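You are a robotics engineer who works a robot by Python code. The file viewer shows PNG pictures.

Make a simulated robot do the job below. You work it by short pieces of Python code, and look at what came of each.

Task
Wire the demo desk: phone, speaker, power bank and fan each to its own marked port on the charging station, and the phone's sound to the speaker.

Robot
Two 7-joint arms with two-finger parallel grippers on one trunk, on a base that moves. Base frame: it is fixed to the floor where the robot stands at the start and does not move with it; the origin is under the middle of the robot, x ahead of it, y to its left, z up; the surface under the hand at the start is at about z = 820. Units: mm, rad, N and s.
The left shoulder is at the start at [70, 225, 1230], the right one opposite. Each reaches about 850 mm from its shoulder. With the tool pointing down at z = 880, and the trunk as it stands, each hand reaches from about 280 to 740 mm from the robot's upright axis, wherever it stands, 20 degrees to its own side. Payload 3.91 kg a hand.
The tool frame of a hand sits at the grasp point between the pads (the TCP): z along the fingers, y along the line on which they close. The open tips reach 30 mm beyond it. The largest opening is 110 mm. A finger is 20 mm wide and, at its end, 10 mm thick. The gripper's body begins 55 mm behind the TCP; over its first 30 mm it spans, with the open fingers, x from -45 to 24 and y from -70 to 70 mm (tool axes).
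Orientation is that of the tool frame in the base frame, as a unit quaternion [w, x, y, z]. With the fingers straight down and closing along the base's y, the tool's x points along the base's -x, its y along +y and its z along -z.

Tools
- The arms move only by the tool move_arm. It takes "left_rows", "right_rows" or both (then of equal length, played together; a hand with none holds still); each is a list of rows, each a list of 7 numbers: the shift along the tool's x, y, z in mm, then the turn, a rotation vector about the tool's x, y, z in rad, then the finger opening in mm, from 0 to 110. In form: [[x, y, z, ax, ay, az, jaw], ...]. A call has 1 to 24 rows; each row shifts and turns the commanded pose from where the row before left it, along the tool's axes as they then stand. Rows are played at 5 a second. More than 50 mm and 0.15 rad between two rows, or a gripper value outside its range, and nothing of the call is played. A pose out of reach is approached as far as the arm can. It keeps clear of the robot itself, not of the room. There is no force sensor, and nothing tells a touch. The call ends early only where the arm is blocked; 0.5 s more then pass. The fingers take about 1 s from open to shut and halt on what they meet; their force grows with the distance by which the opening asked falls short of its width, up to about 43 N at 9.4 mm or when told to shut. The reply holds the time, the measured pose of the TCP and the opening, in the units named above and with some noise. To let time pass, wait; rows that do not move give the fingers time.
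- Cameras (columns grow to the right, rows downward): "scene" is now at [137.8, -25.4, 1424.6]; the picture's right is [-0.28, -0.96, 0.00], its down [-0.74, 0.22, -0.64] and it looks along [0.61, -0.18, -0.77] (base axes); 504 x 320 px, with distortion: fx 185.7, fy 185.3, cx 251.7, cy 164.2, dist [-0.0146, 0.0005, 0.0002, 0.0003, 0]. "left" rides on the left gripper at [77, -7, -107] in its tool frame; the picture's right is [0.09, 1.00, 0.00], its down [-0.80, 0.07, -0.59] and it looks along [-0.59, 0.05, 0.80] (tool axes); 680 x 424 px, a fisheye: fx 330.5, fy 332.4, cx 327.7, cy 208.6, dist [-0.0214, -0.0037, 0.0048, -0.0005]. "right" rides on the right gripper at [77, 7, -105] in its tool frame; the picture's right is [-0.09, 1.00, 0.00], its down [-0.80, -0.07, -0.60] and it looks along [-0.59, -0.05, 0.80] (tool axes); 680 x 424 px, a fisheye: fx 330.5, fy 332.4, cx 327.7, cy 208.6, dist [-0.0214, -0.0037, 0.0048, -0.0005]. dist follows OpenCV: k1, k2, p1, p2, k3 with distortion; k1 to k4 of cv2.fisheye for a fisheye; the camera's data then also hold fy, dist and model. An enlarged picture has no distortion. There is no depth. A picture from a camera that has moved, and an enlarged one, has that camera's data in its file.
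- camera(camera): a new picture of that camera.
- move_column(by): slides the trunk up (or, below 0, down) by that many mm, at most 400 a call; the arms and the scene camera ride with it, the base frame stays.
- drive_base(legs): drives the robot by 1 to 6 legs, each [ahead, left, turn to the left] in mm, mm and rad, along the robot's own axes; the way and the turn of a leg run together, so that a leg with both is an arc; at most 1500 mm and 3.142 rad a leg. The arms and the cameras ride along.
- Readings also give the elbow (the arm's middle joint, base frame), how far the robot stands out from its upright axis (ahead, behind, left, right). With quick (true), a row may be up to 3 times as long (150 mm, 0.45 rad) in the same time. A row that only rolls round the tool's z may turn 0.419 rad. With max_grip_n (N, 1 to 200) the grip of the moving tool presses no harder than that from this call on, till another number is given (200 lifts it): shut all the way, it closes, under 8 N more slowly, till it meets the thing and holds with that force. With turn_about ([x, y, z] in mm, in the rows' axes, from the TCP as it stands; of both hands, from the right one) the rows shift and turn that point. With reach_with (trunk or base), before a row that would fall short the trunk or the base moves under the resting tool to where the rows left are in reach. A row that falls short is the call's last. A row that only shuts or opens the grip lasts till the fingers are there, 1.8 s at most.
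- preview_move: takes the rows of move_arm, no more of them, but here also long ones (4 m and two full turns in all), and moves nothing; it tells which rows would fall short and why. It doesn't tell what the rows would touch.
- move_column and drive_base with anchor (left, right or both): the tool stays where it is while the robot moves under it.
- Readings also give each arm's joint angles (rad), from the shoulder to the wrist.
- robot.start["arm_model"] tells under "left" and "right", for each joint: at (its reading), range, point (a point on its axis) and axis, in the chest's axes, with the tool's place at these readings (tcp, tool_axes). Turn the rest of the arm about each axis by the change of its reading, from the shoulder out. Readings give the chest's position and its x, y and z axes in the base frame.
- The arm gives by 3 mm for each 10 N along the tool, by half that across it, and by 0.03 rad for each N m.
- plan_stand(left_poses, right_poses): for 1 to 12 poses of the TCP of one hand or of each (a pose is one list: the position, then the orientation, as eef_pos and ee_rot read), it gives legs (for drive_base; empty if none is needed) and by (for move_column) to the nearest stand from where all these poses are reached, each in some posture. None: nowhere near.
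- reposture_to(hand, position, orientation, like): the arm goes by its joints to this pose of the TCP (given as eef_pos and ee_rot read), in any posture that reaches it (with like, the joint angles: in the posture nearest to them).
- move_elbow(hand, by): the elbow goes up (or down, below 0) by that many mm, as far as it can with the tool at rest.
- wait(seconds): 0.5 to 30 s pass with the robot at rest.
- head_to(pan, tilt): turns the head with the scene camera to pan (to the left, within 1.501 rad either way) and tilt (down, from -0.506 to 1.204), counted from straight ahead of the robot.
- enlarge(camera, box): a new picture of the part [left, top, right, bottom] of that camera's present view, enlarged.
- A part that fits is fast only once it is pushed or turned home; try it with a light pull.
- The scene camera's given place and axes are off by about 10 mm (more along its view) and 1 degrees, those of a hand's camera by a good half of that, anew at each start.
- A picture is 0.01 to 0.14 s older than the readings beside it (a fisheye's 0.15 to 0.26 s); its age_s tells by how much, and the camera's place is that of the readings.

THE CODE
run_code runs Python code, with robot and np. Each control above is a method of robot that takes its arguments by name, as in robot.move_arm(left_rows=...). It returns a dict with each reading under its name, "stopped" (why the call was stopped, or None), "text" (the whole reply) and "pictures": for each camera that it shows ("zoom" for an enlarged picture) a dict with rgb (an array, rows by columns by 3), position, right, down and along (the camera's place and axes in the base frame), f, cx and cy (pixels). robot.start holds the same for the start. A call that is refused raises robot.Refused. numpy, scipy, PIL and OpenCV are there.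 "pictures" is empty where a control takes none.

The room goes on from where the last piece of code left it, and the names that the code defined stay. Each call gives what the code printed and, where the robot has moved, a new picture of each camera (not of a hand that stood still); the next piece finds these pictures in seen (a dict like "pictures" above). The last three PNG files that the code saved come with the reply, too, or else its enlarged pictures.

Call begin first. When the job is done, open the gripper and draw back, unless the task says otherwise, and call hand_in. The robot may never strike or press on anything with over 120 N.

Request:
begin()

```text
The code runs in /workdir/runs/start0.
t: 0.0
left_eef_pos: [302.7, 56.2, 1167.7]
left_ee_rot: [-0.001, 0.0, 1.0, 0.001]
left_width: 110.1
left_joint angles: [2.412, 0.508, -1.606, 2.22, -1.393, 0.808, -2.939]
left_elbow: [253.4, 352.2, 1433.5]
right_eef_pos: [474.5, -290.4, 1166.8]
right_ee_rot: [-0.001, 0.0, 1.0, 0.0]
right_width: 109.8
right_joint angles: [-0.382, 2.553, 0.496, 1.766, -1.216, 0.833, 2.374]
right_elbow: [182.3, -384.6, 1458.7]
trunk travel left (down, up): [-725.0, 215.0]
robot x, y, heading: [0.5, -2.4, 0.002]
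stands out: [527.0, 265.0, 413.0, 464.0]
chest position: [5.6, -1.2, 1228.6]
chest axes: [[1.0, 0.0, -0.0034], [0.0, 1.0, 0.0007], [0.0034, -0.0007, 1.0]]
head pan, tilt: [-0.286, 0.876]
at 0 s; pictures: scene, right, left
```

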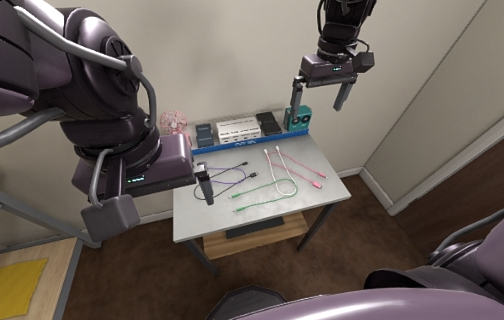

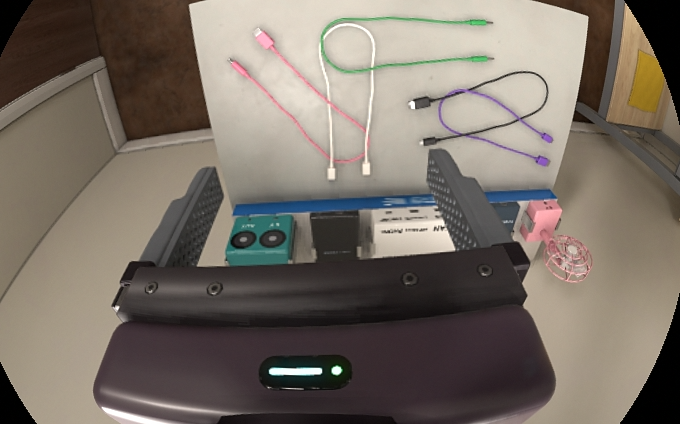

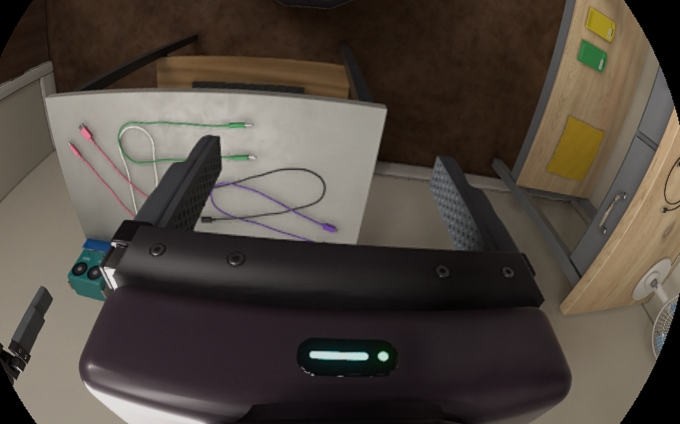

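```python
import json
print(robot.start.keys())
print(robot.start['arm_model'])
for k,v in robot.start['pictures'].items():
    print(k,{a:b for a,b in v.items() if a!='rgb'})
r=robot.enlarge(camera='scene',box=[150,90,330,170])
r=robot.enlarge(camera='scene',box=[180,135,345,235])
r=robot.enlarge(camera='right',box=[210,170,600,290])
```

```text
dict_keys(['stopped', 'text', 't', 'left_eef_pos', 'left_ee_rot', 'left_width', 'left_joint angles', 'left_elbow', 'right_eef_pos', 'right_ee_rot', 'right_width', 'right_joint angles', 'right_elbow', 'trunk travel left (down, up)', 'robot x, y, heading', 'stands out', 'chest position', 'chest axes', 'head pan, tilt', 'pictures', 'arm_model'])
{'left': {'at': [2.41205, 0.50859, -1.60658, 2.21988, -1.3926, 0.80721, -2.93948], 'range': [[-1.15192, 2.96706], [-0.40143, 2.56563], [-2.56563, 2.56563], [0.03491, 2.51327], [-1.46608, 1.46608], [-2.00713, 2.00713], [-3.00197, 3.00197]], 'point': [[65.9, 155.9, 0.3], [65.9, 225.9, 0.3], [118.0, 269.8, 59.0], [246.8, 354.7, 202.9], [239.8, 69.8, 182.3], [293.2, 58.9, 130.8], [293.5, 58.9, 75.8]], 'axis': [[0.0, -1.0, 0.0007], [-0.7478, 0.0005, 0.664], [-0.5799, -0.4875, -0.6527], [0.7357, 0.0307, -0.6766], [-0.6735, 0.1391, -0.726], [0.2012, 0.9796, 0.0011], [-0.0054, -0.0001, 1.0]], 'slides': [False, False, False, False, False, False, False], 'tcp': [294.2, 58.9, -59.2], 'tool_axes': [[-1.0, 0.0004, -0.0054], [0.0004, 1.0, 0.0001], [0.0054, 0.0001, -1.0]]}, 'right': {'at': [-0.38258, 2.55394, 0.4962, 1.76575, -1.21632, 0.83322, 2.37347], 'range': [[-1.15192, 2.96706], [-0.40143, 2.56563], [-2.56563, 2.56563], [0.03491, 2.51327], [-1.46608, 1.46608], [-2.00713, 2.00713], [-3.00197, 3.00197]], 'point': [[65.9, -154.1, 0.5], [65.9, -224.1, 0.6], [93.6, -274.0, 70.2], [176.6, -382.4, 231.0],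 [424.9, -250.3, 180.7], [465.1, -288.9, 130.5], [465.4, -289.0, 75.5]], 'axis': [[0.0, -1.0, 0.0007], [-0.929, 0.0003, 0.3701], [0.308, -0.5539, 0.7735], [-0.2618, 0.7323, 0.6286], [0.4794, -0.4666, 0.7433], [0.6947, 0.7193, 0.0035], [0.0058, -0.0007, -1.0]], 'slides': [False, False, False, False, False, False, False], 'tcp': [466.2, -289.1, -59.5], 'tool_axes': [[-1.0, -0.0002, -0.0058], [-0.0002, 1.0, -0.0007], [0.0058, -0.0007, -1.0]]}}
scene {'position': array([ 137.8,  -25.4, 1424.6]), 'right': array([-2.821e-01, -9.594e-01,  3.000e-04]), 'down': array([-0.7394,  0.2172, -0.6373]), 'along': array([ 0.6113, -0.18  , -0.7706]), 'f': 185.7, 'cx': 251.7, 'cy': 164.2, 'fy': 185.3, 'dist': array([-0.0146,  0.0005,  0.0002,  0.0003,  0.    ]), 'model': 'radial', 'age_s': 0.022}
right {'position': array([ 398.8, -285.6, 1271.4]), 'right': array([8.710e-02, 9.962e-01, 3.000e-04]), 'down': array([ 0.8006, -0.0702,  0.5951]), 'along': array([ 0.5928, -0.0517, -0.8036]), 'f': 330.5, 'cx': 327.7, 'cy': 208.6, 'fy': 332.4, 'dist': array([-0.0214, -0.0037,  0.0048, -0.0005]), 'model': 'fisheye', 'age_s': 0.175}
left {'position': array([ 223.6,   49.9, 1275.6]), 'right': array([-0.087 ,  0.9963,  0.0024]), 'down': array([0.8016, 0.0686, 0.5939]), 'along': array([ 0.5915,  0.0536, -0.8045]), 'f': 330.5, 'cx': 327.7, 'cy': 208.6, 'fy': 332.4, 'dist': array([-0.0214, -0.0037,  0.0048, -0.0005]), 'model': 'fisheye', 'age_s': 0.185}
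at 0 s; pictures: 002_zoom.png, 003_zoom.png, 004_zoom.png
```

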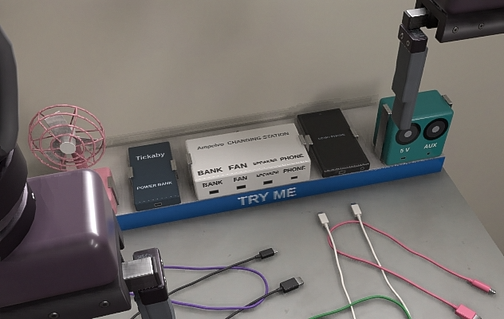

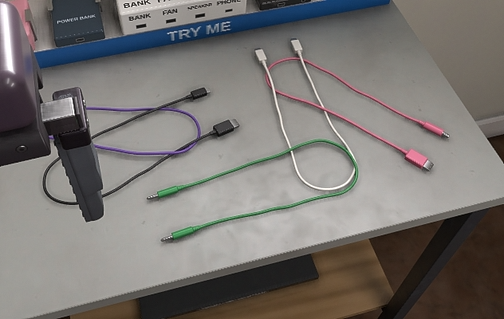

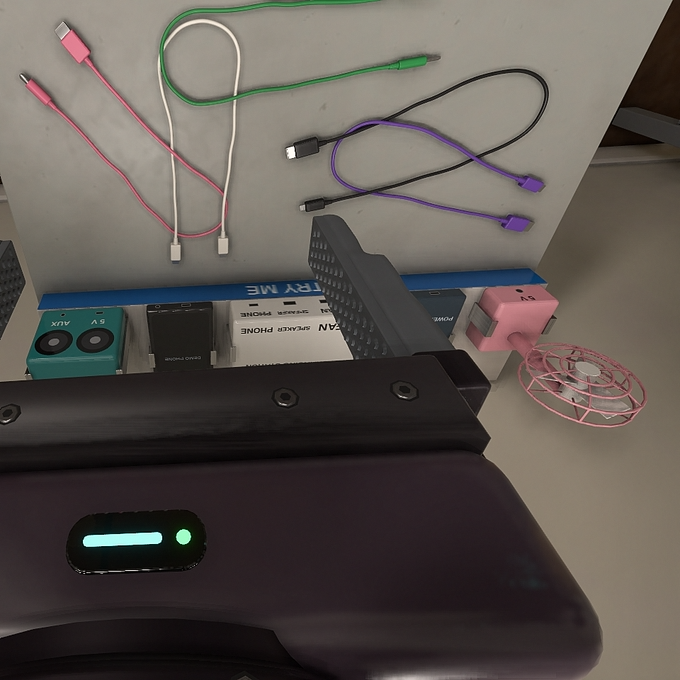

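```python
lib = r'''
import numpy as np, cv2, time
from PIL import Image, ImageDraw
from scipy.spatial.transform import Rotation as Rot
np.set_printoptions(precision=2, suppress=True, linewidth=160)
ST={}
def upd(r):
    for k,v in r.items():
        if k not in('pictures','text'): ST[k]=v
    return r
def q2R(q): return Rot.from_quat([q[1],q[2],q[3],q[0]]).as_matrix()
def R2q(R):
    q=Rot.from_matrix(R).as_quat(); return [q[3],q[0],q[1],q[2]]
def pose(h,r=None):
    r=r or ST
    return np.array(r[h+'_eef_pos'],float), q2R(r[h+'_ee_rot'])
RD=np.diag([-1.,1,-1])
def Rz(d): return Rot.from_euler('z',d,degrees=True).as_matrix()
def Ry(d): return Rot.from_euler('y',d,degrees=True).as_matrix()
def Rx(d): return Rot.from_euler('x',d,degrees=True).as_matrix()
def camR(p):
    M=np.array([p['right'],p['down'],p['along']],float).T
    U,_,V=np.linalg.svd(M); return U@V
def ray(p,u,v):
    fy=p.get('fy',p['f']); K=np.array([[p['f'],0,p['cx']],[0,fy,p['cy']],[0,0,1.]])
    pt=np.array([[[u,v]]],float); m=p.get('model',None); d=p.get('dist',None)
    if d is None: x,y=(u-p['cx'])/p['f'],(v-p['cy'])/fy
    elif m=='fisheye': x,y=cv2.fisheye.undistortPoints(pt,K,np.array(d,float))[0,0]
    else: x,y=cv2.undistortPoints(pt,K,np.array(d,float))[0,0]
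    w=camR(p)@np.array([x,y,1.]); return np.array(p['position'],float), w/np.linalg.norm(w)
def proj(p,P):
    P=np.atleast_2d(np.array(P,float)); c=(P-np.array(p['position']))@camR(p)
    fy=p.get('fy',p['f']); K=np.array([[p['f'],0,p['cx']],[0,fy,p['cy']],[0,0,1.]])
    m=p.get('model',None); d=p.get('dist',None)
    if d is None: o=np.c_[c[:,0]/c[:,2]*p['f']+p['cx'],c[:,1]/c[:,2]*fy+p['cy']]
    elif m=='fisheye': o=cv2.fisheye.projectPoints(c[None],np.zeros(3),np.zeros(3),K,np.array(d,float))[0][0]
    else: o=cv2.projectPoints(c,np.zeros(3),np.zeros(3),K,np.array(d,float))[0][:,0]
    return o[0] if len(o)==1 else o
def onz(p,u,v,z):
    o,d=ray(p,u,v); return o+d*(z-o[2])/d[2]
def onplane(p,u,v,P0,n):
    o,d=ray(p,u,v); n=np.array(n,float); return o+d*((np.array(P0)-o)@n)/(d@n)
def tri(rays):
    A=np.zeros((3,3)); b=np.zeros(3)
    for o,d in rays:
        M=np.eye(3)-np.outer(d,d); A+=M; b+=M@o
    P=np.linalg.solve(A,b)
    return P,[round(float(np.linalg.norm(np.cross(P-o,d))),2) for o,d in rays]
'''
open('lib.py','w').write(lib); exec(lib)
upd(robot.start)
P0=robot.start['pictures']
p=P0['right']
for n,(u,v) in dict(pinkA=(263,38),pinkb=(237,68),w1=(331,173),w2=(366,168),blkA=(419,103),blkb=(429,141),pur1=(547,138),pur2=(542,160),g1=(480,22),g2=(480,59),railL=(553,197),railR=(234,212)).items():
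    print(n,onz(p,u,v,823))
p=P0['scene']
for n,(u,v) in dict(c1=(174,241),c2=(351,197),railR=(309,134),railL=(193,156)).items(): print(n,onz(p,u,v,820))
print({a:b for a,b in r['pictures']['zoom'].items() if a!='rgb'})
print(r['text'])
```

```text
pinkA [ 442.56 -375.65  823.  ]
pinkb [ 479.01 -418.39  823.  ]
w1 [ 661.14 -303.23  823.  ]
w2 [ 656.61 -247.95  823.  ]
blkA [ 553.47 -166.91  823.  ]
blkb [ 615.48 -148.64  823.  ]
pur1 [612.29  76.3  823.  ]
pur2 [655.98  76.46 823.  ]
g1 [429.47 -76.42 823.  ]
g2 [484.83 -74.29 823.  ]
railL [740.23 132.3  823.  ]
railR [ 722.58 -478.57  823.  ]
c1 [384.04 157.85 820.  ]
c2 [ 362.54 -474.56  820.  ]
railR [ 722.8  -489.82  820.  ]
railL [735.06  67.57 820.  ]
{'position': array([ 398.8, -285.6, 1271.4]), 'right': array([0.09, 1.  , 0.  ]), 'down': array([ 0.8 , -0.07,  0.6 ]), 'along': array([ 0.59, -0.05, -0.8 ]), 'f': 445.3, 'cx': 169.9, 'cy': 299.1, 'age_s': 0.175}
1.35 times; it has an f, cx and cy of its own
at 0 s; pictures: none, as the robot has not moved
```

```python
lib2 = r'''
CMD={}
JAW={'left':110,'right':110}
def mkrows(p0,R0,p1,R1,jaw0,jaw1,step=40,astep=0.13,n=None):
    rv=Rot.from_matrix(R0.T@R1).as_rotvec()
    if n is None: n=max(1,int(np.ceil(max(np.linalg.norm(p1-p0)/step,np.linalg.norm(rv)/astep))))
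    rows=[]; Rc=R0
    for i in range(n):
        d=Rc.T@((p1-p0)/n); rows.append([float(x) for x in (*d,*(rv/n),jaw1)])
        Rc=Rc@Rot.from_rotvec(rv/n).as_matrix()
    return rows
def cmdpose(h):
    if h not in CMD: CMD[h]=pose(h)
    return CMD[h]
def play(h,rows,**kw):
    r=None
    for i in range(0,len(rows),24):
        r=upd(robot.move_arm(**{h+'_rows':rows[i:i+24]},**kw))
        if r['stopped']:
            print('STOPPED',r['stopped']); print(r['text']); CMD.pop(h,None); return r
    return r
def goto(h,p=None,R=None,jaw=None,step=40,astep=0.13,hold=0,meas=False,quiet=False,**kw):
    if meas: CMD.pop(h,None)
    p0,R0=cmdpose(h)
    p=p0 if p is None else np.array(p,float); R=R0 if R is None else R
    jaw=JAW[h] if jaw is None else jaw
    rows=mkrows(p0,R0,p,R,JAW[h],jaw,step,astep)+[[0,0,0,0,0,0,jaw]]*hold
    JAW[h]=jaw; CMD[h]=(p.copy(),R.copy())
    r=play(h,rows,**kw)
    pm,Rm=pose(h)
    if not quiet: print(h,'at',pm,'err',pm-p,'rot err',np.degrees(Rot.from_matrix(Rm@R.T).as_rotvec()),'w',ST[h+'_width'],'t',ST['t'])
    return r
def rel(h,d,**kw):
    return goto(h,cmdpose(h)[0]+np.array(d,float),**kw)
def TR(yaw=0,pitch=0,roll=0):
    # tool down, plug direction (-x tool) at yaw; pitch>0 tilts the fingers forward
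    return Rz(yaw)@Rx(roll)@Ry(-pitch)@RD
def prev(h,p,R):
    p0,R0=cmdpose(h)
    r=robot.preview_move(**{h+'_rows':mkrows(p0,R0,np.array(p,float),R,0,JAW[h],n=4)}); print(r['text'])
def save(p,name,flip=True,scale=1):
    im=Image.fromarray(np.array(p['rgb']) if isinstance(p,dict) else p)
    if flip: im=im.rotate(180)
    if scale!=1: im=im.resize((int(im.width*scale),int(im.height*scale)),Image.LANCZOS)
    im.save(name)
def cam(c):
    r=upd(robot.camera(camera=c)); p=r['pictures'][c]; p['cam']=c
    if c!='scene' : p['tcp']=pose(c)
    return p
def zoom(c,box):
    r=upd(robot.enlarge(camera=c,box=[int(round(b)) for b in box])); p=r['pictures']['zoom']; p['cam']=c
    if c!='scene' : p['tcp']=pose(c)
    return p
'''
open('lib2.py','w').write(lib2); exec(lib2)
print(TR(0,25))
prev('right',[580,-280,940],TR(0,25))
prev('left',[580,20,940],TR(0,25))
```

```text
[[-0.91  0.    0.42]
 [ 0.    1.    0.  ]
 [-0.42  0.   -0.91]]
every row is in reach
every row is in reach
at 0 s; pictures: scene
```

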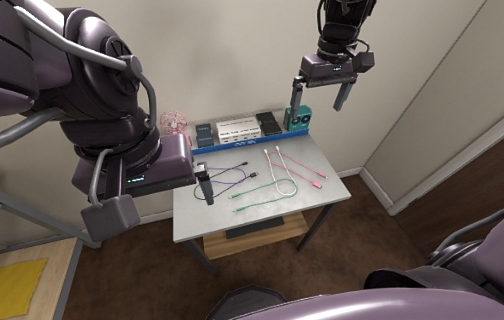

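```python
goto('right',[580,-320,950],TR(0,25))
goto('left',[580,0,950],TR(0,25))
print(ST)
```

```text
right at [ 581.7 -320.3  952.9] err [ 1.7 -0.3  2.9] rot err [ 0.14 -0.07 -0.09] w 109.8 t 2.6
left at [581.4  -0.3 953.9] err [ 1.4 -0.3  3.9] rot err [0.22 0.29 0.05] w 110.1 t 4.9
{'stopped': None, 't': 4.9, 'left_eef_pos': [581.4, -0.3, 953.9], 'left_ee_rot': [0.214, 0.0, 0.977, 0.002], 'left_width': 110.1, 'left_joint angles': [2.166, -0.14, -2.513, 1.559, -0.611, 0.168, -3.007], 'left_elbow': [324.8, 171.3, 1382.0], 'right_eef_pos': [581.5, -320.6, 949.7], 'right_ee_rot': [0.216, 0.001, 0.976, 0.002], 'right_width': 109.8, 'right_joint angles': [-0.935, 2.321, 0.529, 1.747, -0.665, -0.005, 2.423], 'right_elbow': [249.0, -438.7, 1341.6], 'trunk travel left (down, up)': [-725.0, 215.0], 'robot x, y, heading': [0.5, -2.4, 0.002], 'stands out': [604.0, 265.0, 285.0, 521.0], 'chest position': [6.6, -2.0, 1229.3], 'chest axes': [[1.0, 0.0001, -0.0052], [0.0, 1.0, 0.0022], [0.0052, -0.0022, 1.0]], 'head pan, tilt': [-0.286, 0.876], 'arm_model': {'left': {'at': [2.41205, 0.50859, -1.60658, 2.21988, -1.3926, 0.80721, -2.93948], 'range': [[-1.15192, 2.96706], [-0.40143, 2.56563], [-2.56563, 2.56563], [0.03491, 2.51327], [-1.46608, 1.46608], [-2.00713, 2.00713], [-3.00197, 3.00197]], 'point': [[65.9, 155.9, 0.3], [65.9, 225.9, 0.3], [118.0, 269.8, 59.0], [246.8, 354.7, 202.9], [239.8, 69.8, 182.3], [293.2, 58.9, 130.8], [293.5, 58.9, 75.8]], 'axis': [[0.0, -1.0, 0.0007], [-0.7478, 0.0005, 0.664], [-0.5799, -0.4875, -0.6527], [0.7357, 0.0307, -0.6766], [-0.6735, 0.1391, -0.726], [0.2012, 0.9796, 0.0011], [-0.0054, -0.0001, 1.0]], 'slides': [False, False, False, False, False, False, False], 'tcp': [294.2, 58.9, -59.2], 'tool_axes': [[-1.0, 0.0004, -0.0054], [0.0004, 1.0, 0.0001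], [0.0054, 0.0001, -1.0]]}, 'right': {'at': [-0.38258, 2.55394, 0.4962, 1.76575, -1.21632, 0.83322, 2.37347], 'range': [[-1.15192, 2.96706], [-0.40143, 2.56563], [-2.56563, 2.56563], [0.03491, 2.51327], [-1.46608, 1.46608], [-2.00713, 2.00713], [-3.00197, 3.00197]], 'point': [[65.9, -154.1, 0.5], [65.9, -224.1, 0.6], [93.6, -274.0, 70.2], [176.6, -382.4, 231.0], [424.9, -250.3, 180.7], [465.1, -288.9, 130.5], [465.4, -289.0, 75.5]], 'axis': [[0.0, -1.0, 0.0007], [-0.929, 0.0003, 0.3701], [0.308, -0.5539, 0.7735], [-0.2618, 0.7323, 0.6286], [0.4794, -0.4666, 0.7433], [0.6947, 0.7193, 0.0035], [0.0058, -0.0007, -1.0]], 'slides': [False, False, False, False, False, False, False], 'tcp': [466.2, -289.1, -59.5], 'tool_axes': [[-1.0, -0.0002, -0.0058], [-0.0002, 1.0, -0.0007], [0.0058, -0.0007, -1.0]]}}, "right joints allow a turn about the tool's z of": [0.698, -5.585], "left joints allow a turn about the tool's z of": [0.0, -6.283]}
at 5 s; pictures: scene, right, left
```

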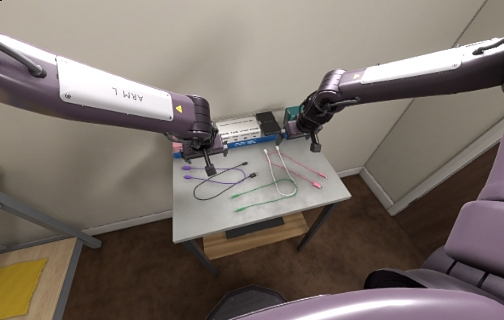

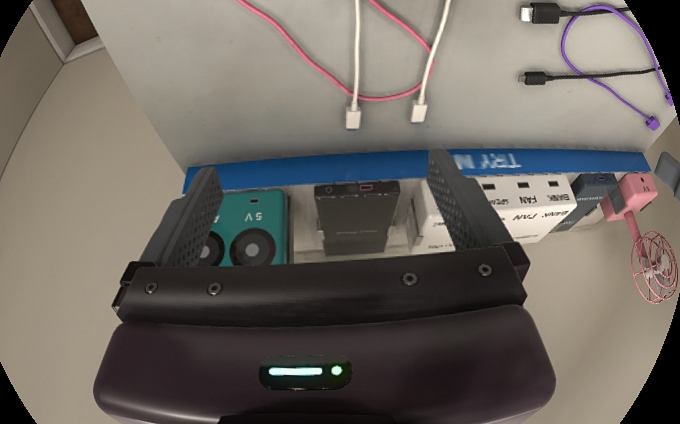

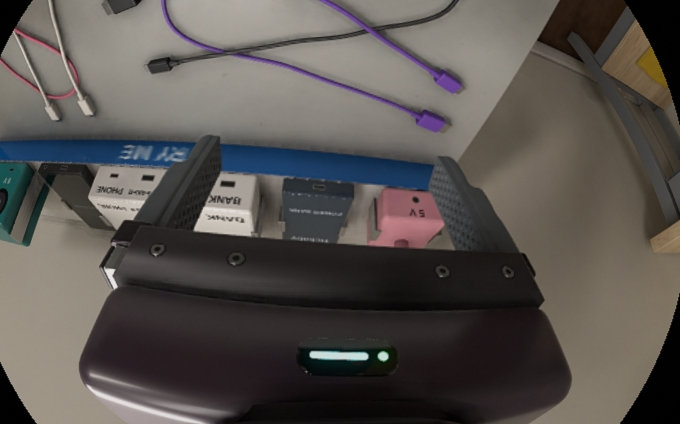

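```python
a=zoom('right',[200,130,420,270]); save(a,'a.png')
b=zoom('right',[430,140,670,260]); save(b,'b.png')
c=zoom('left',[270,130,450,260]); save(c,'c.png')
print(a['rgb'].shape)
```

```text
(680, 680, 3)
at 5 s; pictures: a.png, b.png, c.png
```

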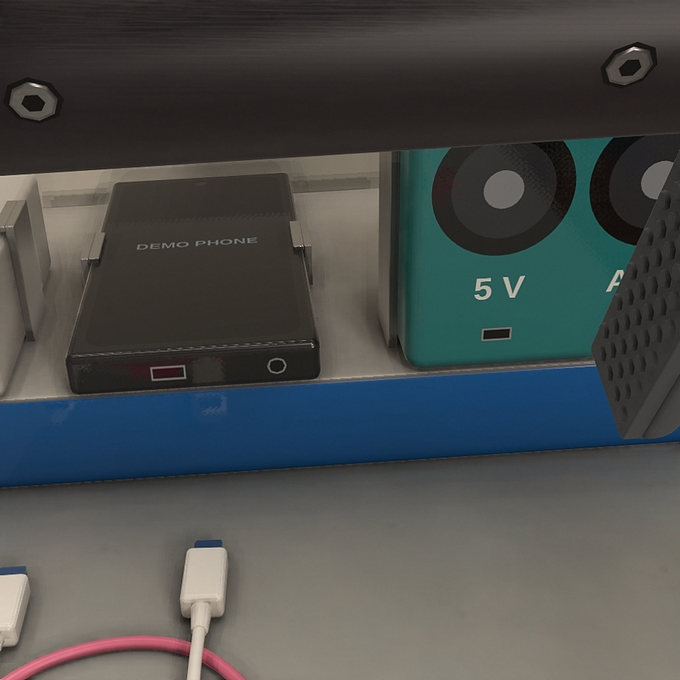

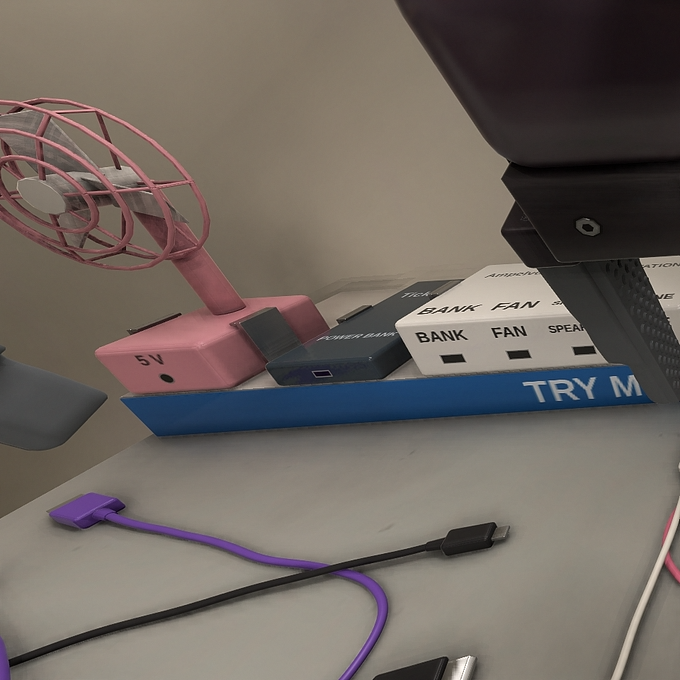

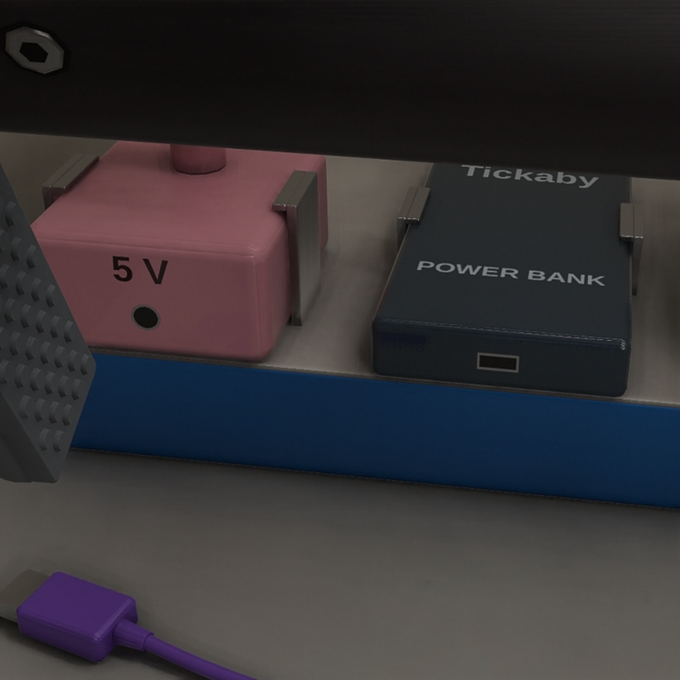

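```python
a=zoom('left',[385,45,495,155]); save(a,'a.png')
b=zoom('right',[490,0,600,110]); save(b,'b.png')
c=zoom('right',[330,60,440,170]); save(c,'c.png')
```

```text
at 5 s; pictures: a.png, b.png, c.png
```

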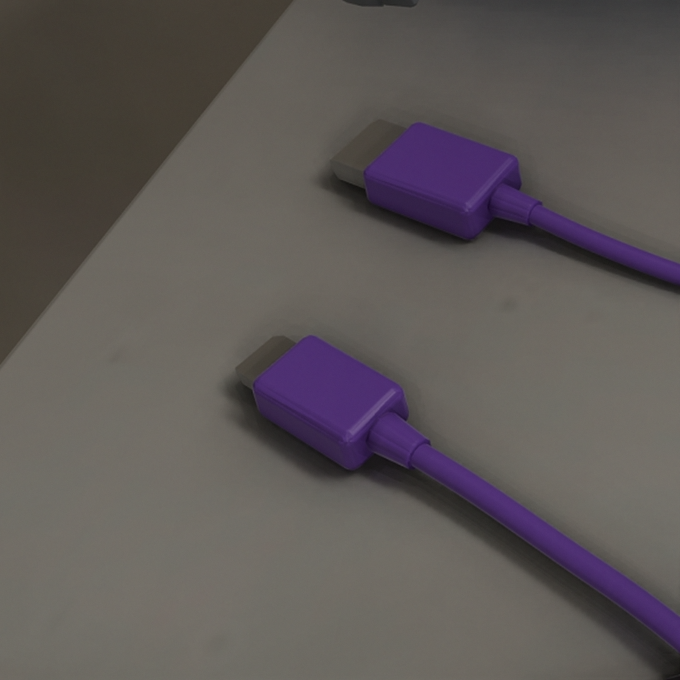

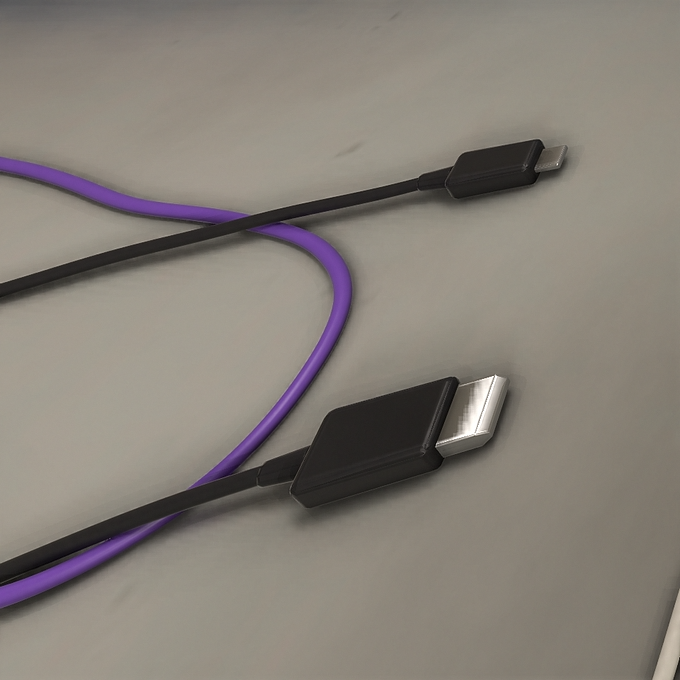

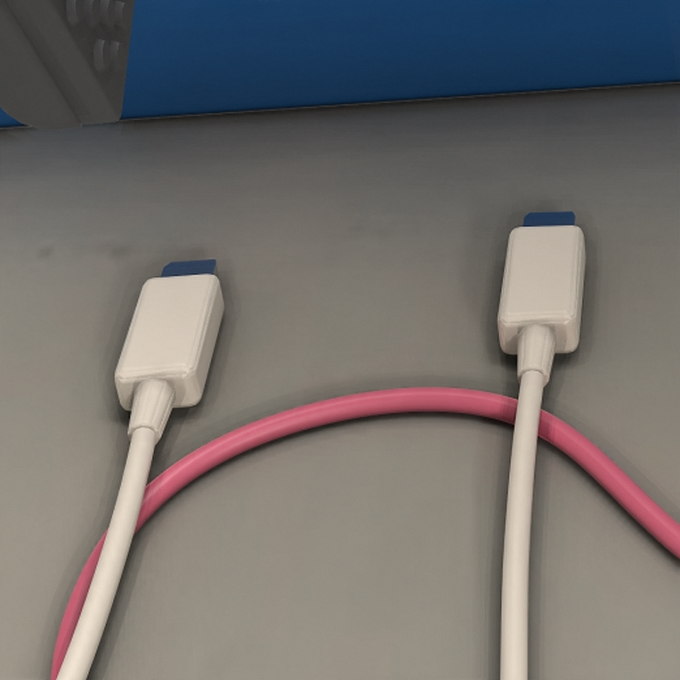

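```python
np.set_printoptions(precision=3, suppress=True, linewidth=160)
for h in ['right','left']:
  for i in range(5):
    t0=time.time(); rr=robot.camera(camera=h); p=rr['pictures'][h]
    if i==0: print(rr.keys(), rr['text'])
    print(h,p['position'],np.array(p['along'])*100,np.array(p['right'])*100,rr.get(h+'_eef_pos'),rr.get('t'),time.time()-t0)
for i in range(5):
    rr=upd(robot.wait(seconds=0.5)); print(rr['right_eef_pos'],rr['right_ee_rot'],rr['left_eef_pos'],rr['left_ee_rot'],rr['right_joint angles'],rr['chest position'],rr['right_width'])
    p=robot.camera(camera='right')['pictures']['right']; pp,RR=pose('right'); print(RR.T@(p['position']-pp))
```

```text
dict_keys(['stopped', 'text', 'taken', 'pictures']) taken
right [ 467.7 -313.9 1013.7] [ 87.63  -5.33 -47.88] [ 8.25 99.58  4.02] None None 3.7120933532714844
right [ 467.7 -313.9 1013.7] [ 87.63  -5.33 -47.88] [ 8.25 99.58  4.02] None None 1.5654819011688232
right [ 467.7 -313.9 1013.7] [ 87.63  -5.33 -47.88] [ 8.25 99.58  4.02] None None 1.2527568340301514
right [ 467.7 -313.9 1013.7] [ 87.63  -5.33 -47.88] [ 8.25 99.58  4.02] None None 1.7681496143341064
right [ 467.7 -313.9 1013.7] [ 87.63  -5.33 -47.88] [ 8.25 99.58  4.02] None None 1.4788331985473633
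dict_keys(['stopped', 'text', 'taken', 'pictures']) taken
left [ 464.9   -7.8 1019.2] [ 87.3    5.7  -48.45] [-8.26 99.61 -3.16] None None 1.5965492725372314
left [ 464.9   -7.8 1019.2] [ 87.3    5.7  -48.45] [-8.26 99.61 -3.16] None None 2.1188559532165527
left [ 464.9   -7.8 1019.2] [ 87.3    5.7  -48.45] [-8.26 99.61 -3.16] None None 1.1831417083740234
left [ 464.9   -7.8 1019.2] [ 87.3    5.7  -48.45] [-8.26 99.61 -3.16] None None 1.6352667808532715
left [ 464.9   -7.8 1019.2] [ 87.3    5.7  -48.45] [-8.26 99.61 -3.16] None None 1.2367844581604004
[581.5, -320.6, 949.8] [0.216, 0.001, 0.976, 0.002] [581.7, -0.3, 953.5] [0.215, 0.0, 0.977, 0.002] [-0.937, 2.321, 0.529, 1.744, -0.663, -0.003, 2.423] [6.1, -1.6, 1229.3] 109.8
[  76.096    6.854 -105.976]
[581.2, -320.3, 950.2] [0.218, 0.002, 0.976, 0.001] [581.4, -0.1, 953.8] [0.216, 0.0, 0.976, 0.002] [-0.937, 2.321, 0.529, 1.745, -0.665, -0.005, 2.423] [5.8, -2.4, 1229.7] 109.8
[  75.824    6.486 -106.241]
[581.2, -320.3, 950.1] [0.218, 0.002, 0.976, 0.001] [581.3, -0.1, 953.8] [0.216, 0.0, 0.976, 0.002] [-0.937, 2.321, 0.529, 1.745, -0.665, -0.005, 2.423] [5.8, -2.4, 1229.7] 109.8
[  75.872    6.486 -106.374]
[581.2, -320.3, 950.1] [0.218, 0.002, 0.976, 0.001] [581.3, -0.1, 953.8] [0.216, 0.0, 0.976, 0.002] [-0.937, 2.321, 0.529, 1.745, -0.665, -0.005, 2.423] [5.8, -2.4, 1229.7] 109.8
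[  75.782    6.486 -106.332]
[581.2, -320.3, 950.1] [0.218, 0.002, 0.976, 0.001] [581.3, -0.1, 953.8] [0.216, 0.0, 0.976, 0.002] [-0.937, 2.321, 0.529, 1.745, -0.665, -0.005, 2.423] [5.8, -2.4, 1229.7] 109.8
[  75.782    6.486 -106.332]
at 7 s; pictures: scene
```

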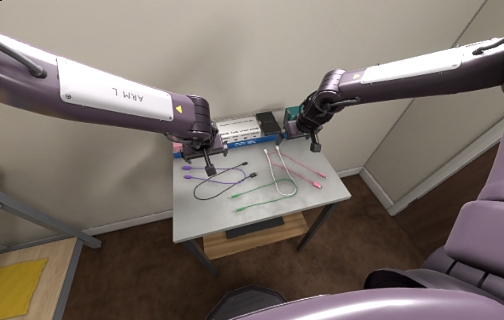

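```python
lib3 = r'''
from scipy.optimize import least_squares
AM=robot.start['arm_model']
def fk(h,q,chest=None,all=False):
    m=AM[h]; R=np.eye(3); t=np.zeros(3); pts=[]
    for i in range(7):
        a=np.array(m['axis'][i]); a=a/np.linalg.norm(a); c=np.array(m['point'][i])
        pts.append(R@c+t)
        Ri=Rot.from_rotvec(a*(q[i]-m['at'][i])).as_matrix()
        t=R@(c-Ri@c)+t; R=R@Ri
    p=R@np.array(m['tcp'])+t; Rt=R@np.array(m['tool_axes']).T
    C=np.array(ST['chest axes']).T; c0=np.array(ST['chest position']) if chest is None else np.array(chest)
    if all: return C@p+c0,C@Rt,[C@x+c0 for x in pts]
    return C@p+c0,C@Rt
def ik(h,p,R,q0,chest=None,margin=0.05,w=0.3):
    rg=np.array(AM[h]['range']); lo=rg[:,0]+margin; hi=rg[:,1]-margin
    q0=np.clip(q0,lo+1e-3,hi-1e-3)
    def f(q):
        a,b=fk(h,q,chest); return np.r_[a-p,200*Rot.from_matrix(b@R.T).as_rotvec(),w*(q-q0)]
    s=least_squares(f,q0,bounds=(lo,hi),max_nfev=60); return s.x,np.linalg.norm(s.fun[:6])
'''
open('lib3.py','w').write(lib3); exec(lib3)
for h in['left','right']:
    a,b=fk(h,ST[h+'_joint angles']); print(a,pose(h)[0])
for h in ['left','right']:
  for P in ([550,-165,850],[450,-380,850],[690,-130,880],[690,-430,880],[690,80,880]):
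    out=[]
    for sg in (-1,1):
        q=np.array(ST[h+'_joint angles']); last=None
        for y in range(0,181,10):
            q,e=ik(h,np.array(P,float),TR(sg*y,20),q)
            if e>2: break
            last=sg*y; ql=q
        out.append(last)
        if sg<0 and last is not None: out.append(ql.round(2))
    print(h,P,out)
```

```text
[577.358   0.371 956.359] [581.3  -0.1 953.8]
[ 578.427 -319.111  953.127] [ 581.2 -320.3  950.1]
left [550, -165, 850] [None, None]
left [450, -380, 850] [None, None]
left [690, -130, 880] [None, None]
left [690, -430, 880] [None, None]
left [690, 80, 880] [None, None]
right [550, -165, 850] [None, None]
right [450, -380, 850] [-30, array([-1.04,  2.11,  0.4 ,  1.95, -0.73, -0.32,  2.84]), 140]
right [690, -130, 880] [None, None]
right [690, -430, 880] [None, None]
right [690, 80, 880] [None, None]
at 7 s; pictures: none, as the robot has not moved
```

```python
def span(h,P,chest,pitch=20):
    out=[]
    q00=np.array(ST[h+'_joint angles'])
    best=None
    for y0 in (0,30,60):
        q,e=ik(h,np.array(P,float),TR(y0,pitch),q00,chest,w=0.05)
        if e<2: best=(y0,q); break
    if best is None: return None
    for sg in (-1,1):
        y0,q=best; last=y0
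        for y in range(10,361,10):
            q,e=ik(h,np.array(P,float),TR(y0+sg*y,pitch),q,chest,w=0.05)
            if e>2: break
            last=y0+sg*y
        out.append(last)
    return out
for chest in ([6,-2,1100],[86,-100,1100],[86,-150,1180]):
  print(chest)
  for h in ['left','right']:
    print(h,[(P[:2],span(h,P,chest)) for P in ([550,-165,850],[450,-380,850],[690,-130,880],[690,-430,880],[690,80,880])])
```

```text
[6, -2, 1100]
left [([550, -165], None), ([450, -380], None), ([690, -130], None), ([690, -430], None), ([690, 80], None)]
right [([550, -165], [10, 90]), ([450, -380], [-30, 310]), ([690, -130], None), ([690, -430], None), ([690, 80], None)]
[86, -100, 1100]
left [([550, -165], [-20, 60]), ([450, -380], None), ([690, -130], [10, 40]), ([690, -430], None), ([690, 80], [40, 100])]
right [([550, -165], None), ([450, -380], [-10, 330]), ([690, -130], None), ([690, -430], [-30, 90]), ([690, 80], None)]
[86, -150, 1180]
left [([550, -165], [-10, 350]), ([450, -380], None), ([690, -130], [20, 60]), ([690, -430], None), ([690, 80], [40, 110])]
right [([550, -165], None), ([450, -380], [0, 190]), ([690, -130], None), ([690, -430], [0, 60]), ([690, 80], None)]
at 7 s; pictures: none, as the robot has not moved
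```

```python
def fkJ(h,q,chest):
    m=AM[h]; R=np.eye(3); t=np.zeros(3); pts=[]; axs=[]
    for i in range(7):
        a=AX[h][i]; c=PT[h][i]
        pts.append(R@c+t); axs.append(R@a)
        th=q[i]-m['at'][i]; K=KK[h][i]; Ri=np.eye(3)+np.sin(th)*K+(1-np.cos(th))*K@K
        t=R@(c-Ri@c)+t; R=R@Ri
    p=R@np.array(m['tcp'])+t; Rt=R@np.array(m['tool_axes']).T
    axs=np.array(axs); pts=np.array(pts)
    J=np.r_[np.cross(axs,p-pts).T,200*axs.T]
    return p+chest,Rt,J,pts+chest
AX={h:[np.array(a)/np.linalg.norm(a) for a in AM[h]['axis']] for h in AM}
PT={h:[np.array(a) for a in AM[h]['point']] for h in AM}
KK={h:[np.array([[0,-a[2],a[1]],[a[2],0,-a[0]],[-a[1],a[0],0]]) for a in AX[h]] for h in AM}
def ik2(h,p,R,q,chest,margin=0.05,it=60):
    rg=np.array(AM[h]['range']); lo=rg[:,0]+margin; hi=rg[:,1]-margin
    q=np.clip(q,lo,hi); chest=np.array(chest,float)
    for k in range(it):
        a,b,J,_=fkJ(h,q,chest); e=np.r_[p-a,200*cv2.Rodrigues(R@b.T)[0].ravel()]
        n=np.linalg.norm(e)
        if n<0.3: break
        if n>100: e=e*100/n
        act=np.ones(7)
        for _ in range(3):
            Ja=J*act; dq=Ja.T@np.linalg.solve(Ja@Ja.T+100*np.eye(6),e)
            bad=((q<=lo+1e-9)&(dq<0))|((q>=hi-1e-9)&(dq>0))
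            if not bad.any(): break
            act[bad]=0
        q=np.clip(q+dq,lo,hi)
    return q,n
rng=np.random.default_rng(0)
def allik(h,p,R,chest,n=40):
    rg=np.array(AM[h]['range']); out=[]
    for i in range(n):
        q,e=ik2(h,np.array(p,float),R,rng.uniform(rg[:,0],rg[:,1]),chest)
        if e<1: out.append(q)
    return out
def marg(h,q):
    rg=np.array(AM[h]['range']); return min((q-rg[:,0]).min(),(rg[:,1]-q).min())
t0=time.time()
for chest in ([6,-2,1229],[6,-2,1100],[100,-50,1229]):
 for h,P in (('right',[690,-300,880]),('left',[690,0,880])):
  for pitch in (0,20):
    s=allik(h,P,TR(0,pitch),chest); s.sort(key=lambda q:-marg(h,q))
    print(chest,h,pitch,len(s))
    for q in s[:3]: print('   ',q.round(2),fkJ(h,q,np.array(chest))[3][3].round(0))
print(time.time()-t0)
```

```text
[6, -2, 1229] right 0 4
    [ 1.    0.08  0.05  0.57  0.25 -1.58 -0.34] [ 335. -250. 1086.]
    [ 1.15  0.2  -0.01  0.3  -0.71 -1.43  0.53] [ 349. -284. 1130.]
    [ 1.22  0.02  0.15  0.21  0.75 -1.37 -0.81] [ 360. -235. 1145.]
[6, -2, 1229] right 20 20
    [ 0.73  0.21  0.07  0.99 -0.77 -1.33  0.61] [ 283. -290. 1026.]
    [ 0.68  0.13  0.14  1.07 -0.45 -1.4   0.27] [ 275. -267. 1012.]
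    [ 1.58  0.55 -2.04  0.95 -0.88  0.11  2.09] [ 337. -367. 1224.]
[6, -2, 1229] left 0 0
[6, -2, 1229] left 20 12
    [ 1.05 -0.11 -0.64  0.61 -0.83 -1.12  1.35] [ 338.  180. 1096.]
    [ 1.37 -0.19 -1.48  0.34 -1.1  -0.34  1.99] [ 357.  148. 1173.]
    [ 1.38 -0.2  -1.56  0.34 -1.1  -0.27  2.03] [ 357.  146. 1176.]
[6, -2, 1100] right 0 10
    [ 1.29  0.17  0.25  0.4  -1.02 -1.8   0.77] [ 361. -282. 1039.]
    [ 1.07  0.11  0.05  0.81  0.03 -1.89 -0.14] [ 344. -259.  977.]
    [ 1.08  0.1   0.09  0.8  -0.09 -1.89 -0.04] [ 344. -258.  977.]
[6, -2, 1100] right 20 14
    [ 1.86  0.58 -2.08  1.06 -1.06  0.21  2.12] [ 324. -376. 1166.]
    [ 0.93  0.08  0.35  1.05 -1.1  -1.71  0.76] [ 324. -257.  939.]
    [ 0.8   0.06  0.13  1.25  0.   -1.71 -0.15] [ 302. -248.  908.]
[6, -2, 1100] left 0 14
    [ 1.45 -0.31 -0.03  0.12 -0.33 -1.58  0.64] [ 358.  132. 1087.]
    [ 1.34 -0.33 -0.07  0.32 -0.07 -1.67  0.41] [ 352.  125. 1055.]
    [ 1.33 -0.34 -0.08  0.32 -0.02 -1.67  0.37] [ 351.  123. 1054.]
[6, -2, 1100] left 20 19
    [ 1.74 -0.14 -1.97  0.63 -1.2   0.19  2.42] [ 363.  164. 1144.]
    [ 1.11 -0.19 -0.26  0.76 -1.02 -1.52  1.34] [344. 161. 989.]
    [ 1.68 -0.13 -1.78  0.57 -1.28  0.02  2.3 ] [ 365.  164. 1130.]
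[100, -50, 1229] right 0 16
    [ 1.71  0.47 -2.2   1.13 -1.1   0.35  2.27] [ 439. -396. 1256.]
    [ 1.78  0.43 -2.35  1.17 -0.98  0.43  2.36] [ 441. -387. 1274.]
    [ 1.53  0.53 -1.84  1.05 -1.31  0.12  2.11] [ 434. -409. 1215.]
[100, -50, 1229] right 20 18
    [ 1.64  0.76 -2.02  1.51 -0.92 -0.16  2.31] [ 396. -468. 1238.]
    [ 1.55  0.79 -1.88  1.5  -0.98 -0.21  2.26] [ 391. -473. 1220.]
    [ 0.43  0.02  0.24  1.48 -1.06 -1.57  0.81] [ 310. -286.  966.]
[100, -50, 1229] left 0 19
    [ 1.7  -0.02 -2.27  0.96 -1.03  0.49  2.64] [ 465.  155. 1255.]
    [ 0.62 -0.2  -0.26  1.16 -0.01 -1.81  0.33] [ 354.  113. 1003.]
    [ 0.63 -0.19 -0.26  1.16  0.01 -1.81  0.32] [ 354.  113. 1003.]
[100, -50, 1229] left 20 17
    [ 1.57  0.25 -1.92  1.31 -1.07 -0.22  2.64] [ 461.  232. 1224.]
    [ 0.45 -0.04 -0.41  1.46 -0.16 -1.57  0.57] [313. 155. 968.]
    [ 0.45 -0.06 -0.49  1.45  0.28 -1.57  0.21] [312. 150. 968.]
15.911224126815796
at 7 s; pictures: none, as the robot has not moved
```

```python
p=P0['scene']
for n,(u,v) in dict(corner=(360,174),door1=(390,208),door2=(480,300),legL=(214,276),legR=(300,250),basefront=(248,288),basefl=(215,297),basefr=(285,295),wallL=(150,222)).items(): print(n,onz(p,u,v,0),onz(p,u,v,250))
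def yawrange(h,P,chest,pitch):
    q0=np.array([0.6,0.1,0,1.2,0,-1.5,0.])
    res=[]
    for y in (-140,-90,-45,0,45,90):
        q,e=ik2(h,np.array(P,float),TR(y,pitch),q0+np.array([0,0,0,0,0,0,np.radians(y)*(1 if h=='left' else -1)]),chest)
        res.append('%5.2f'%marg(h,q) if e<1 else '  -  ')
    return ' '.join(res)
for chest in ([6,-160,1229],[6,-160,1280],[46,-160,1229]):
  print(chest)
  for h in ['left','right']:
    for P in ([550,-165,850],[450,-380,850],[440,-75,850],[640,70,850],[700,-150,880],[700,-430,880],[700,80,880]):
        print('  ',h,P,yawrange(h,P,chest,20),' | ',yawrange(h,P,chest,0))
```

```text
corner [  858.451 -1319.315     0.   ] [  731.986 -1092.249   250.   ]
door1 [  482.878 -1336.24      0.   ] [  422.321 -1106.203   250.   ]
door2 [ -206.962 -1425.876     0.   ] [ -146.46  -1180.109   250.   ]
legL [409.003 156.538   0.   ] [361.41 124.61 250.  ]
legR [ 397.016 -465.393    0.   ] [ 351.527 -388.18   250.   ]
basefront [280.378 -42.783   0.   ] [255.357 -39.732 250.   ]
basefl [292.362 169.191   0.   ] [265.238 135.042 250.   ]
basefr [ 178.235 -256.76     0.   ] [ 171.14  -216.159  250.   ]
wallL [922.683 586.334   0.   ] [784.946 478.982 250.   ]
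[6, -160, 1229]
   left [550, -165, 850]  0.05   -    0.15  0.36  0.27  0.12  |   0.18  0.18  0.18  0.18  0.18  0.18
   left [450, -380, 850]   -    0.05  0.05   -     -     -    |    -     -     -     -     -     -  
   left [440, -75, 850]   -    0.06  0.22  0.41  0.16   -    |   0.08  0.08  0.08  0.08  0.08  0.08
   left [640, 70, 850]  0.25  0.28  0.26  0.40  0.45  0.29  |   0.30  0.31  0.31  0.31  0.31  0.30
   left [700, -150, 880]   -     -    0.09  0.15  0.05   -    |    -     -     -     -     -     -  
   left [700, -430, 880]   -     -     -     -     -     -    |    -     -     -     -     -     -  
   left [700, 80, 880]   -    0.35  0.34  0.41  0.50  0.41  |   0.42  0.42  0.42  0.42  0.42  0.42
   right [550, -165, 850]  0.06  0.11  0.27  0.38  0.15  0.05  |   0.20  0.20  0.20  0.20  0.20  0.20
   right [450, -380, 850]   -     -    0.28  0.41  0.05   -    |   0.07  0.07  0.07  0.07  0.07  0.07
   right [440, -75, 850]   -     -    0.13  0.36  0.27  0.05  |   0.05  0.15  0.15  0.15  0.15  0.15
   right [640, 70, 850]   -     -     -     -     -     -    |    -     -     -     -     -     -  
   right [700, -150, 880]   -     -     -    0.12  0.07   -    |    -     -     -     -     -     -  
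   right [700, -430, 880]   -    0.44  0.53  0.44  0.38  0.19  |   0.46  0.46  0.46  0.46  0.46  0.46
   right [700, 80, 880]   -     -     -     -     -     -    |    -     -     -     -     -     -  
[6, -160, 1280]
   left [550, -165, 850]  0.05  0.05  0.14  0.35  0.33  0.18  |   0.17  0.17  0.17  0.17  0.17  0.17
   left [450, -380, 850]   -    0.05  0.05   -     -     -    |    -     -     -     -     -     -  
   left [440, -75, 850]   -    0.05  0.20  0.55  0.29  0.07  |   0.22  0.22  0.22  0.22  0.22  0.22
   left [640, 70, 850]   -    0.34  0.28  0.41  0.53  0.43  |   0.41  0.41  0.41  0.41  0.41  0.41
   left [700, -150, 880]   -     -    0.11  0.13   -     -    |    -     -     -     -     -     -  
   left [700, -430, 880]   -     -     -     -     -     -    |    -     -     -     -     -     -  
   left [700, 80, 880]   -     -    0.36  0.42  0.48   -    |   0.09  0.09  0.09  0.09  0.09  0.09
   right [550, -165, 850]  0.09  0.21  0.35  0.36  0.15  0.05  |   0.19  0.19  0.19  0.19  0.19  0.19
   right [450, -380, 850]   -    0.15  0.42  0.41  0.05  0.07  |   0.22  0.22  0.22  0.22  0.22  0.22
   right [440, -75, 850]   -    0.12  0.26  0.41  0.26  0.05  |   0.05  0.19  0.19  0.19  0.19  0.19
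   right [640, 70, 850]   -     -     -     -     -     -    |    -     -     -     -     -     -  
   right [700, -150, 880]   -     -     -    0.10  0.09   -    |    -     -     -     -     -     -  
   right [700, -430, 880]   -     -    0.52  0.44  0.41   -    |    -     -     -     -     -     -  
   right [700, 80, 880]   -     -     -     -     -     -    |    -     -     -     -     -     -  
[46, -160, 1229]
   left [550, -165, 850]  0.05  0.05  0.19  0.42  0.21   -    |   0.17  0.17  0.17  0.17  0.17  0.17
   left [450, -380, 850]   -    0.05  0.07  0.06   -     -    |    -     -     -     -     -     -  
   left [440, -75, 850]   -    0.06  0.26  0.39  0.13   -    |   0.07  0.07  0.07  0.07  0.07  0.07
   left [640, 70, 850]  0.08  0.19  0.21  0.40  0.39  0.19  |   0.22  0.22  0.22  0.22  0.22  0.22
   left [700, -150, 880]   -    0.06  0.09  0.21  0.18   -    |   0.09  0.09  0.09  0.09  0.09  0.09
   left [700, -430, 880]   -     -     -     -     -     -    |    -     -     -     -     -     -  
   left [700, 80, 880]   -    0.27  0.29  0.41  0.42  0.27  |   0.28  0.28  0.28  0.28  0.28  0.28
   right [550, -165, 850]   -     -    0.21  0.42  0.19  0.05  |   0.16  0.16  0.16  0.16  0.16  0.16
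   right [450, -380, 850]   -     -    0.28  0.31  0.05   -    |   0.07  0.07  0.07  0.07  0.07  0.07
   right [440, -75, 850]   -     -    0.08  0.32  0.35  0.09  |   0.06  0.12  0.12  0.12  0.12  0.12
   right [640, 70, 850]   -     -     -     -     -     -    |    -     -     -     -     -     -  
   right [700, -150, 880]   -     -    0.13  0.18  0.07  0.06  |   0.05  0.05  0.05  0.05  0.05  0.05
   right [700, -430, 880]  0.20  0.29  0.44  0.43  0.32  0.27  |   0.29  0.29  0.29  0.29  0.29  0.29
   right [700, 80, 880]   -     -     -     -     -     -    |    -     -     -     -     -     -
at 7 s; pictures: none, as the robot has not moved
```

```python
goto('right',[540,-320,1080],TR(0,25))
goto('left',[540,200,1080],TR(0,25))
ch=np.array(ST['chest position'])
for h,P in(('right',[540,-320,1080]),('left',[540,200,1080])):
    q,e=ik2(h,np.array(P,float),TR(0,40),np.array([0.6,0.1,0,1.2,0,-1.5,0.]),ch); print(h,q,e,fkJ(h,q,ch)[3][3])
    q,e=ik2(h,np.array(P,float)-[0,0,80],TR(0,40),np.array([0.6,0.1,0,1.2,0,-1.5,0.]),ch); print(h,q,e,fkJ(h,q,ch)[3][3])
```

```text
right at [ 538.2 -321.2 1081.4] err [-1.8 -1.2  1.4] rot err [ 0.161 -0.182 -0.199] w 109.8 t 8.7
left at [571.4  38.  977.6] err [  31.4 -162.  -102.4] rot err [-0.012 -0.294  0.584] w 110.1 t 10.3
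right [ 0.406 -0.132  0.356  2.122 -0.079 -1.807 -0.302] 0.02366219696042898 [ 205.774 -193.433  963.118]
right [ 0.237 -0.218  0.409  2.086 -0.128 -1.584 -0.332] 0.007674571715787876 [ 157.802 -169.033  947.485]
left [ 0.326  0.038 -0.089  2.166  0.012 -1.795  0.085] 0.03855854752484319 [185.74  233.589 951.721]
left [ 0.127  0.065 -0.101  2.13   0.021 -1.559  0.098] 0.005235189711680179 [128.455 241.483 934.594]
at 10 s; pictures: scene, right, left
```

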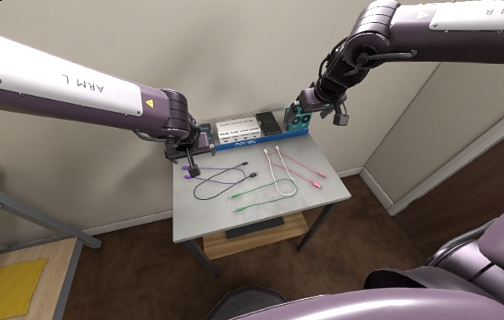

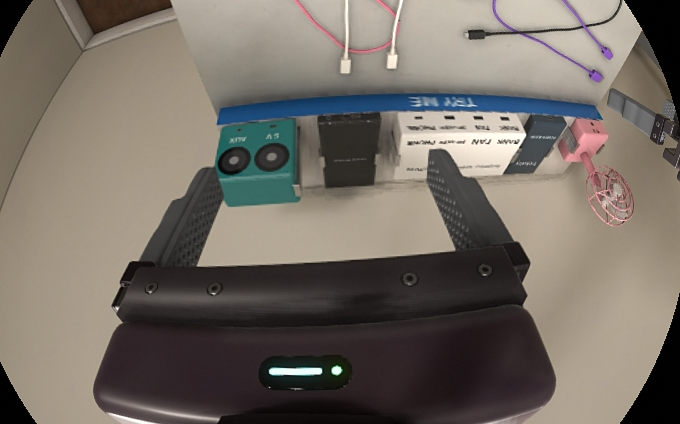

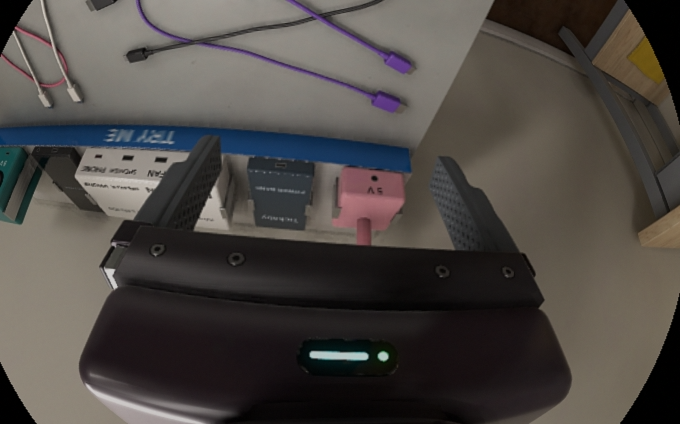

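```python
lib4=r'''
def goto(h,p=None,R=None,jaw=None,step=40,astep=0.13,hold=0,meas=False,quiet=False,**kw):
    if meas: CMD.pop(h,None)
    p0,R0=cmdpose(h)
    p=p0 if p is None else np.array(p,float); R=R0 if R is None else R
    jaw=JAW[h] if jaw is None else jaw
    rows=mkrows(p0,R0,p,R,JAW[h],jaw,step,astep)+[[0,0,0,0,0,0,jaw]]*hold
    JAW[h]=jaw; CMD[h]=(p.copy(),R.copy())
    for i in range(0,len(rows),24):
        r=upd(robot.move_arm(**{h+'_rows':rows[i:i+24]},**kw))
        ex=[l for l in r['text'].split('\n') if not any(l.startswith(s) for s in ('t:','left_','right_','trunk travel','robot x','stands out','chest ','head pan','left joints','right joints'))]
        if r['stopped'] or ex: print('NOTE',r['stopped'],ex)
        if r['stopped'] or any('short' in l for l in ex):
            CMD.pop(h,None); raise RuntimeError('move ended early at %s'%(pose(h)[0],))
    pm,Rm=pose(h)
    if not quiet: print(h,'at',pm,'err',pm-p,'rot err',np.degrees(Rot.from_matrix(Rm@R.T).as_rotvec()).round(2),'w',ST[h+'_width'],'t',ST['t'])
    if np.linalg.norm(pm-p)>15: CMD.pop(h,None); raise RuntimeError('far from aim')
    return r
'''
exec(lib4); open('lib4.py','w').write(lib4)
CMD.pop('left')
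prev('left',[520,30,1080],TR(15,25))
goto('left',[520,30,1080],TR(15,25))
q,e=ik2('right',np.array([540,-320,1080.]),TR(0,40),np.array([0.6,0.1,0,1.2,0,-1.5,0.]),ch)
try:
    r=upd(robot.reposture_to(hand='right',position=[540,-320,1080],orientation=R2q(TR(0,40)),like=[0.45,0.25,-0.2,2.1,0,-1.75,0.2])); print(r['text'])
except robot.Refused as e: print('refused',e)
CMD.pop('right',None)
```

```text
every row is in reach
left at [ 519.    26.5 1080.9] err [-1.  -3.5  0.9] rot err [-0.    0.07 -0.16] w 110.1 t 11.4
t: 16.3
left_eef_pos: [519.1, 26.7, 1081.0]
left_ee_rot: [0.214, -0.125, 0.968, 0.028]
left_width: 110.1
left_joint angles: [2.532, -0.035, -2.363, 1.826, -0.792, 0.365, -2.721]
left_elbow: [254.4, 202.4, 1471.9]
right_eef_pos: [542.2, -320.4, 1080.9]
right_ee_rot: [0.341, 0.0, 0.94, 0.001]
right_width: 109.8
right_joint angles: [1.602, 1.332, -1.395, 2.054, -1.206, -0.347, 2.215]
right_elbow: [161.7, -511.7, 1237.2]
trunk travel left (down, up): [-725.0, 215.0]
robot x, y, heading: [0.5, -2.4, 0.002]
stands out: [568.0, 265.0, 287.0, 584.0]
chest position: [4.9, -2.4, 1232.7]
chest axes: [[1.0, 0.0, -0.0036], [0.0, 1.0, 0.0018], [0.0036, -0.0018, 1.0]]
head pan, tilt: [-0.286, 0.876]
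at 16 s; pictures: scene, right, left
```

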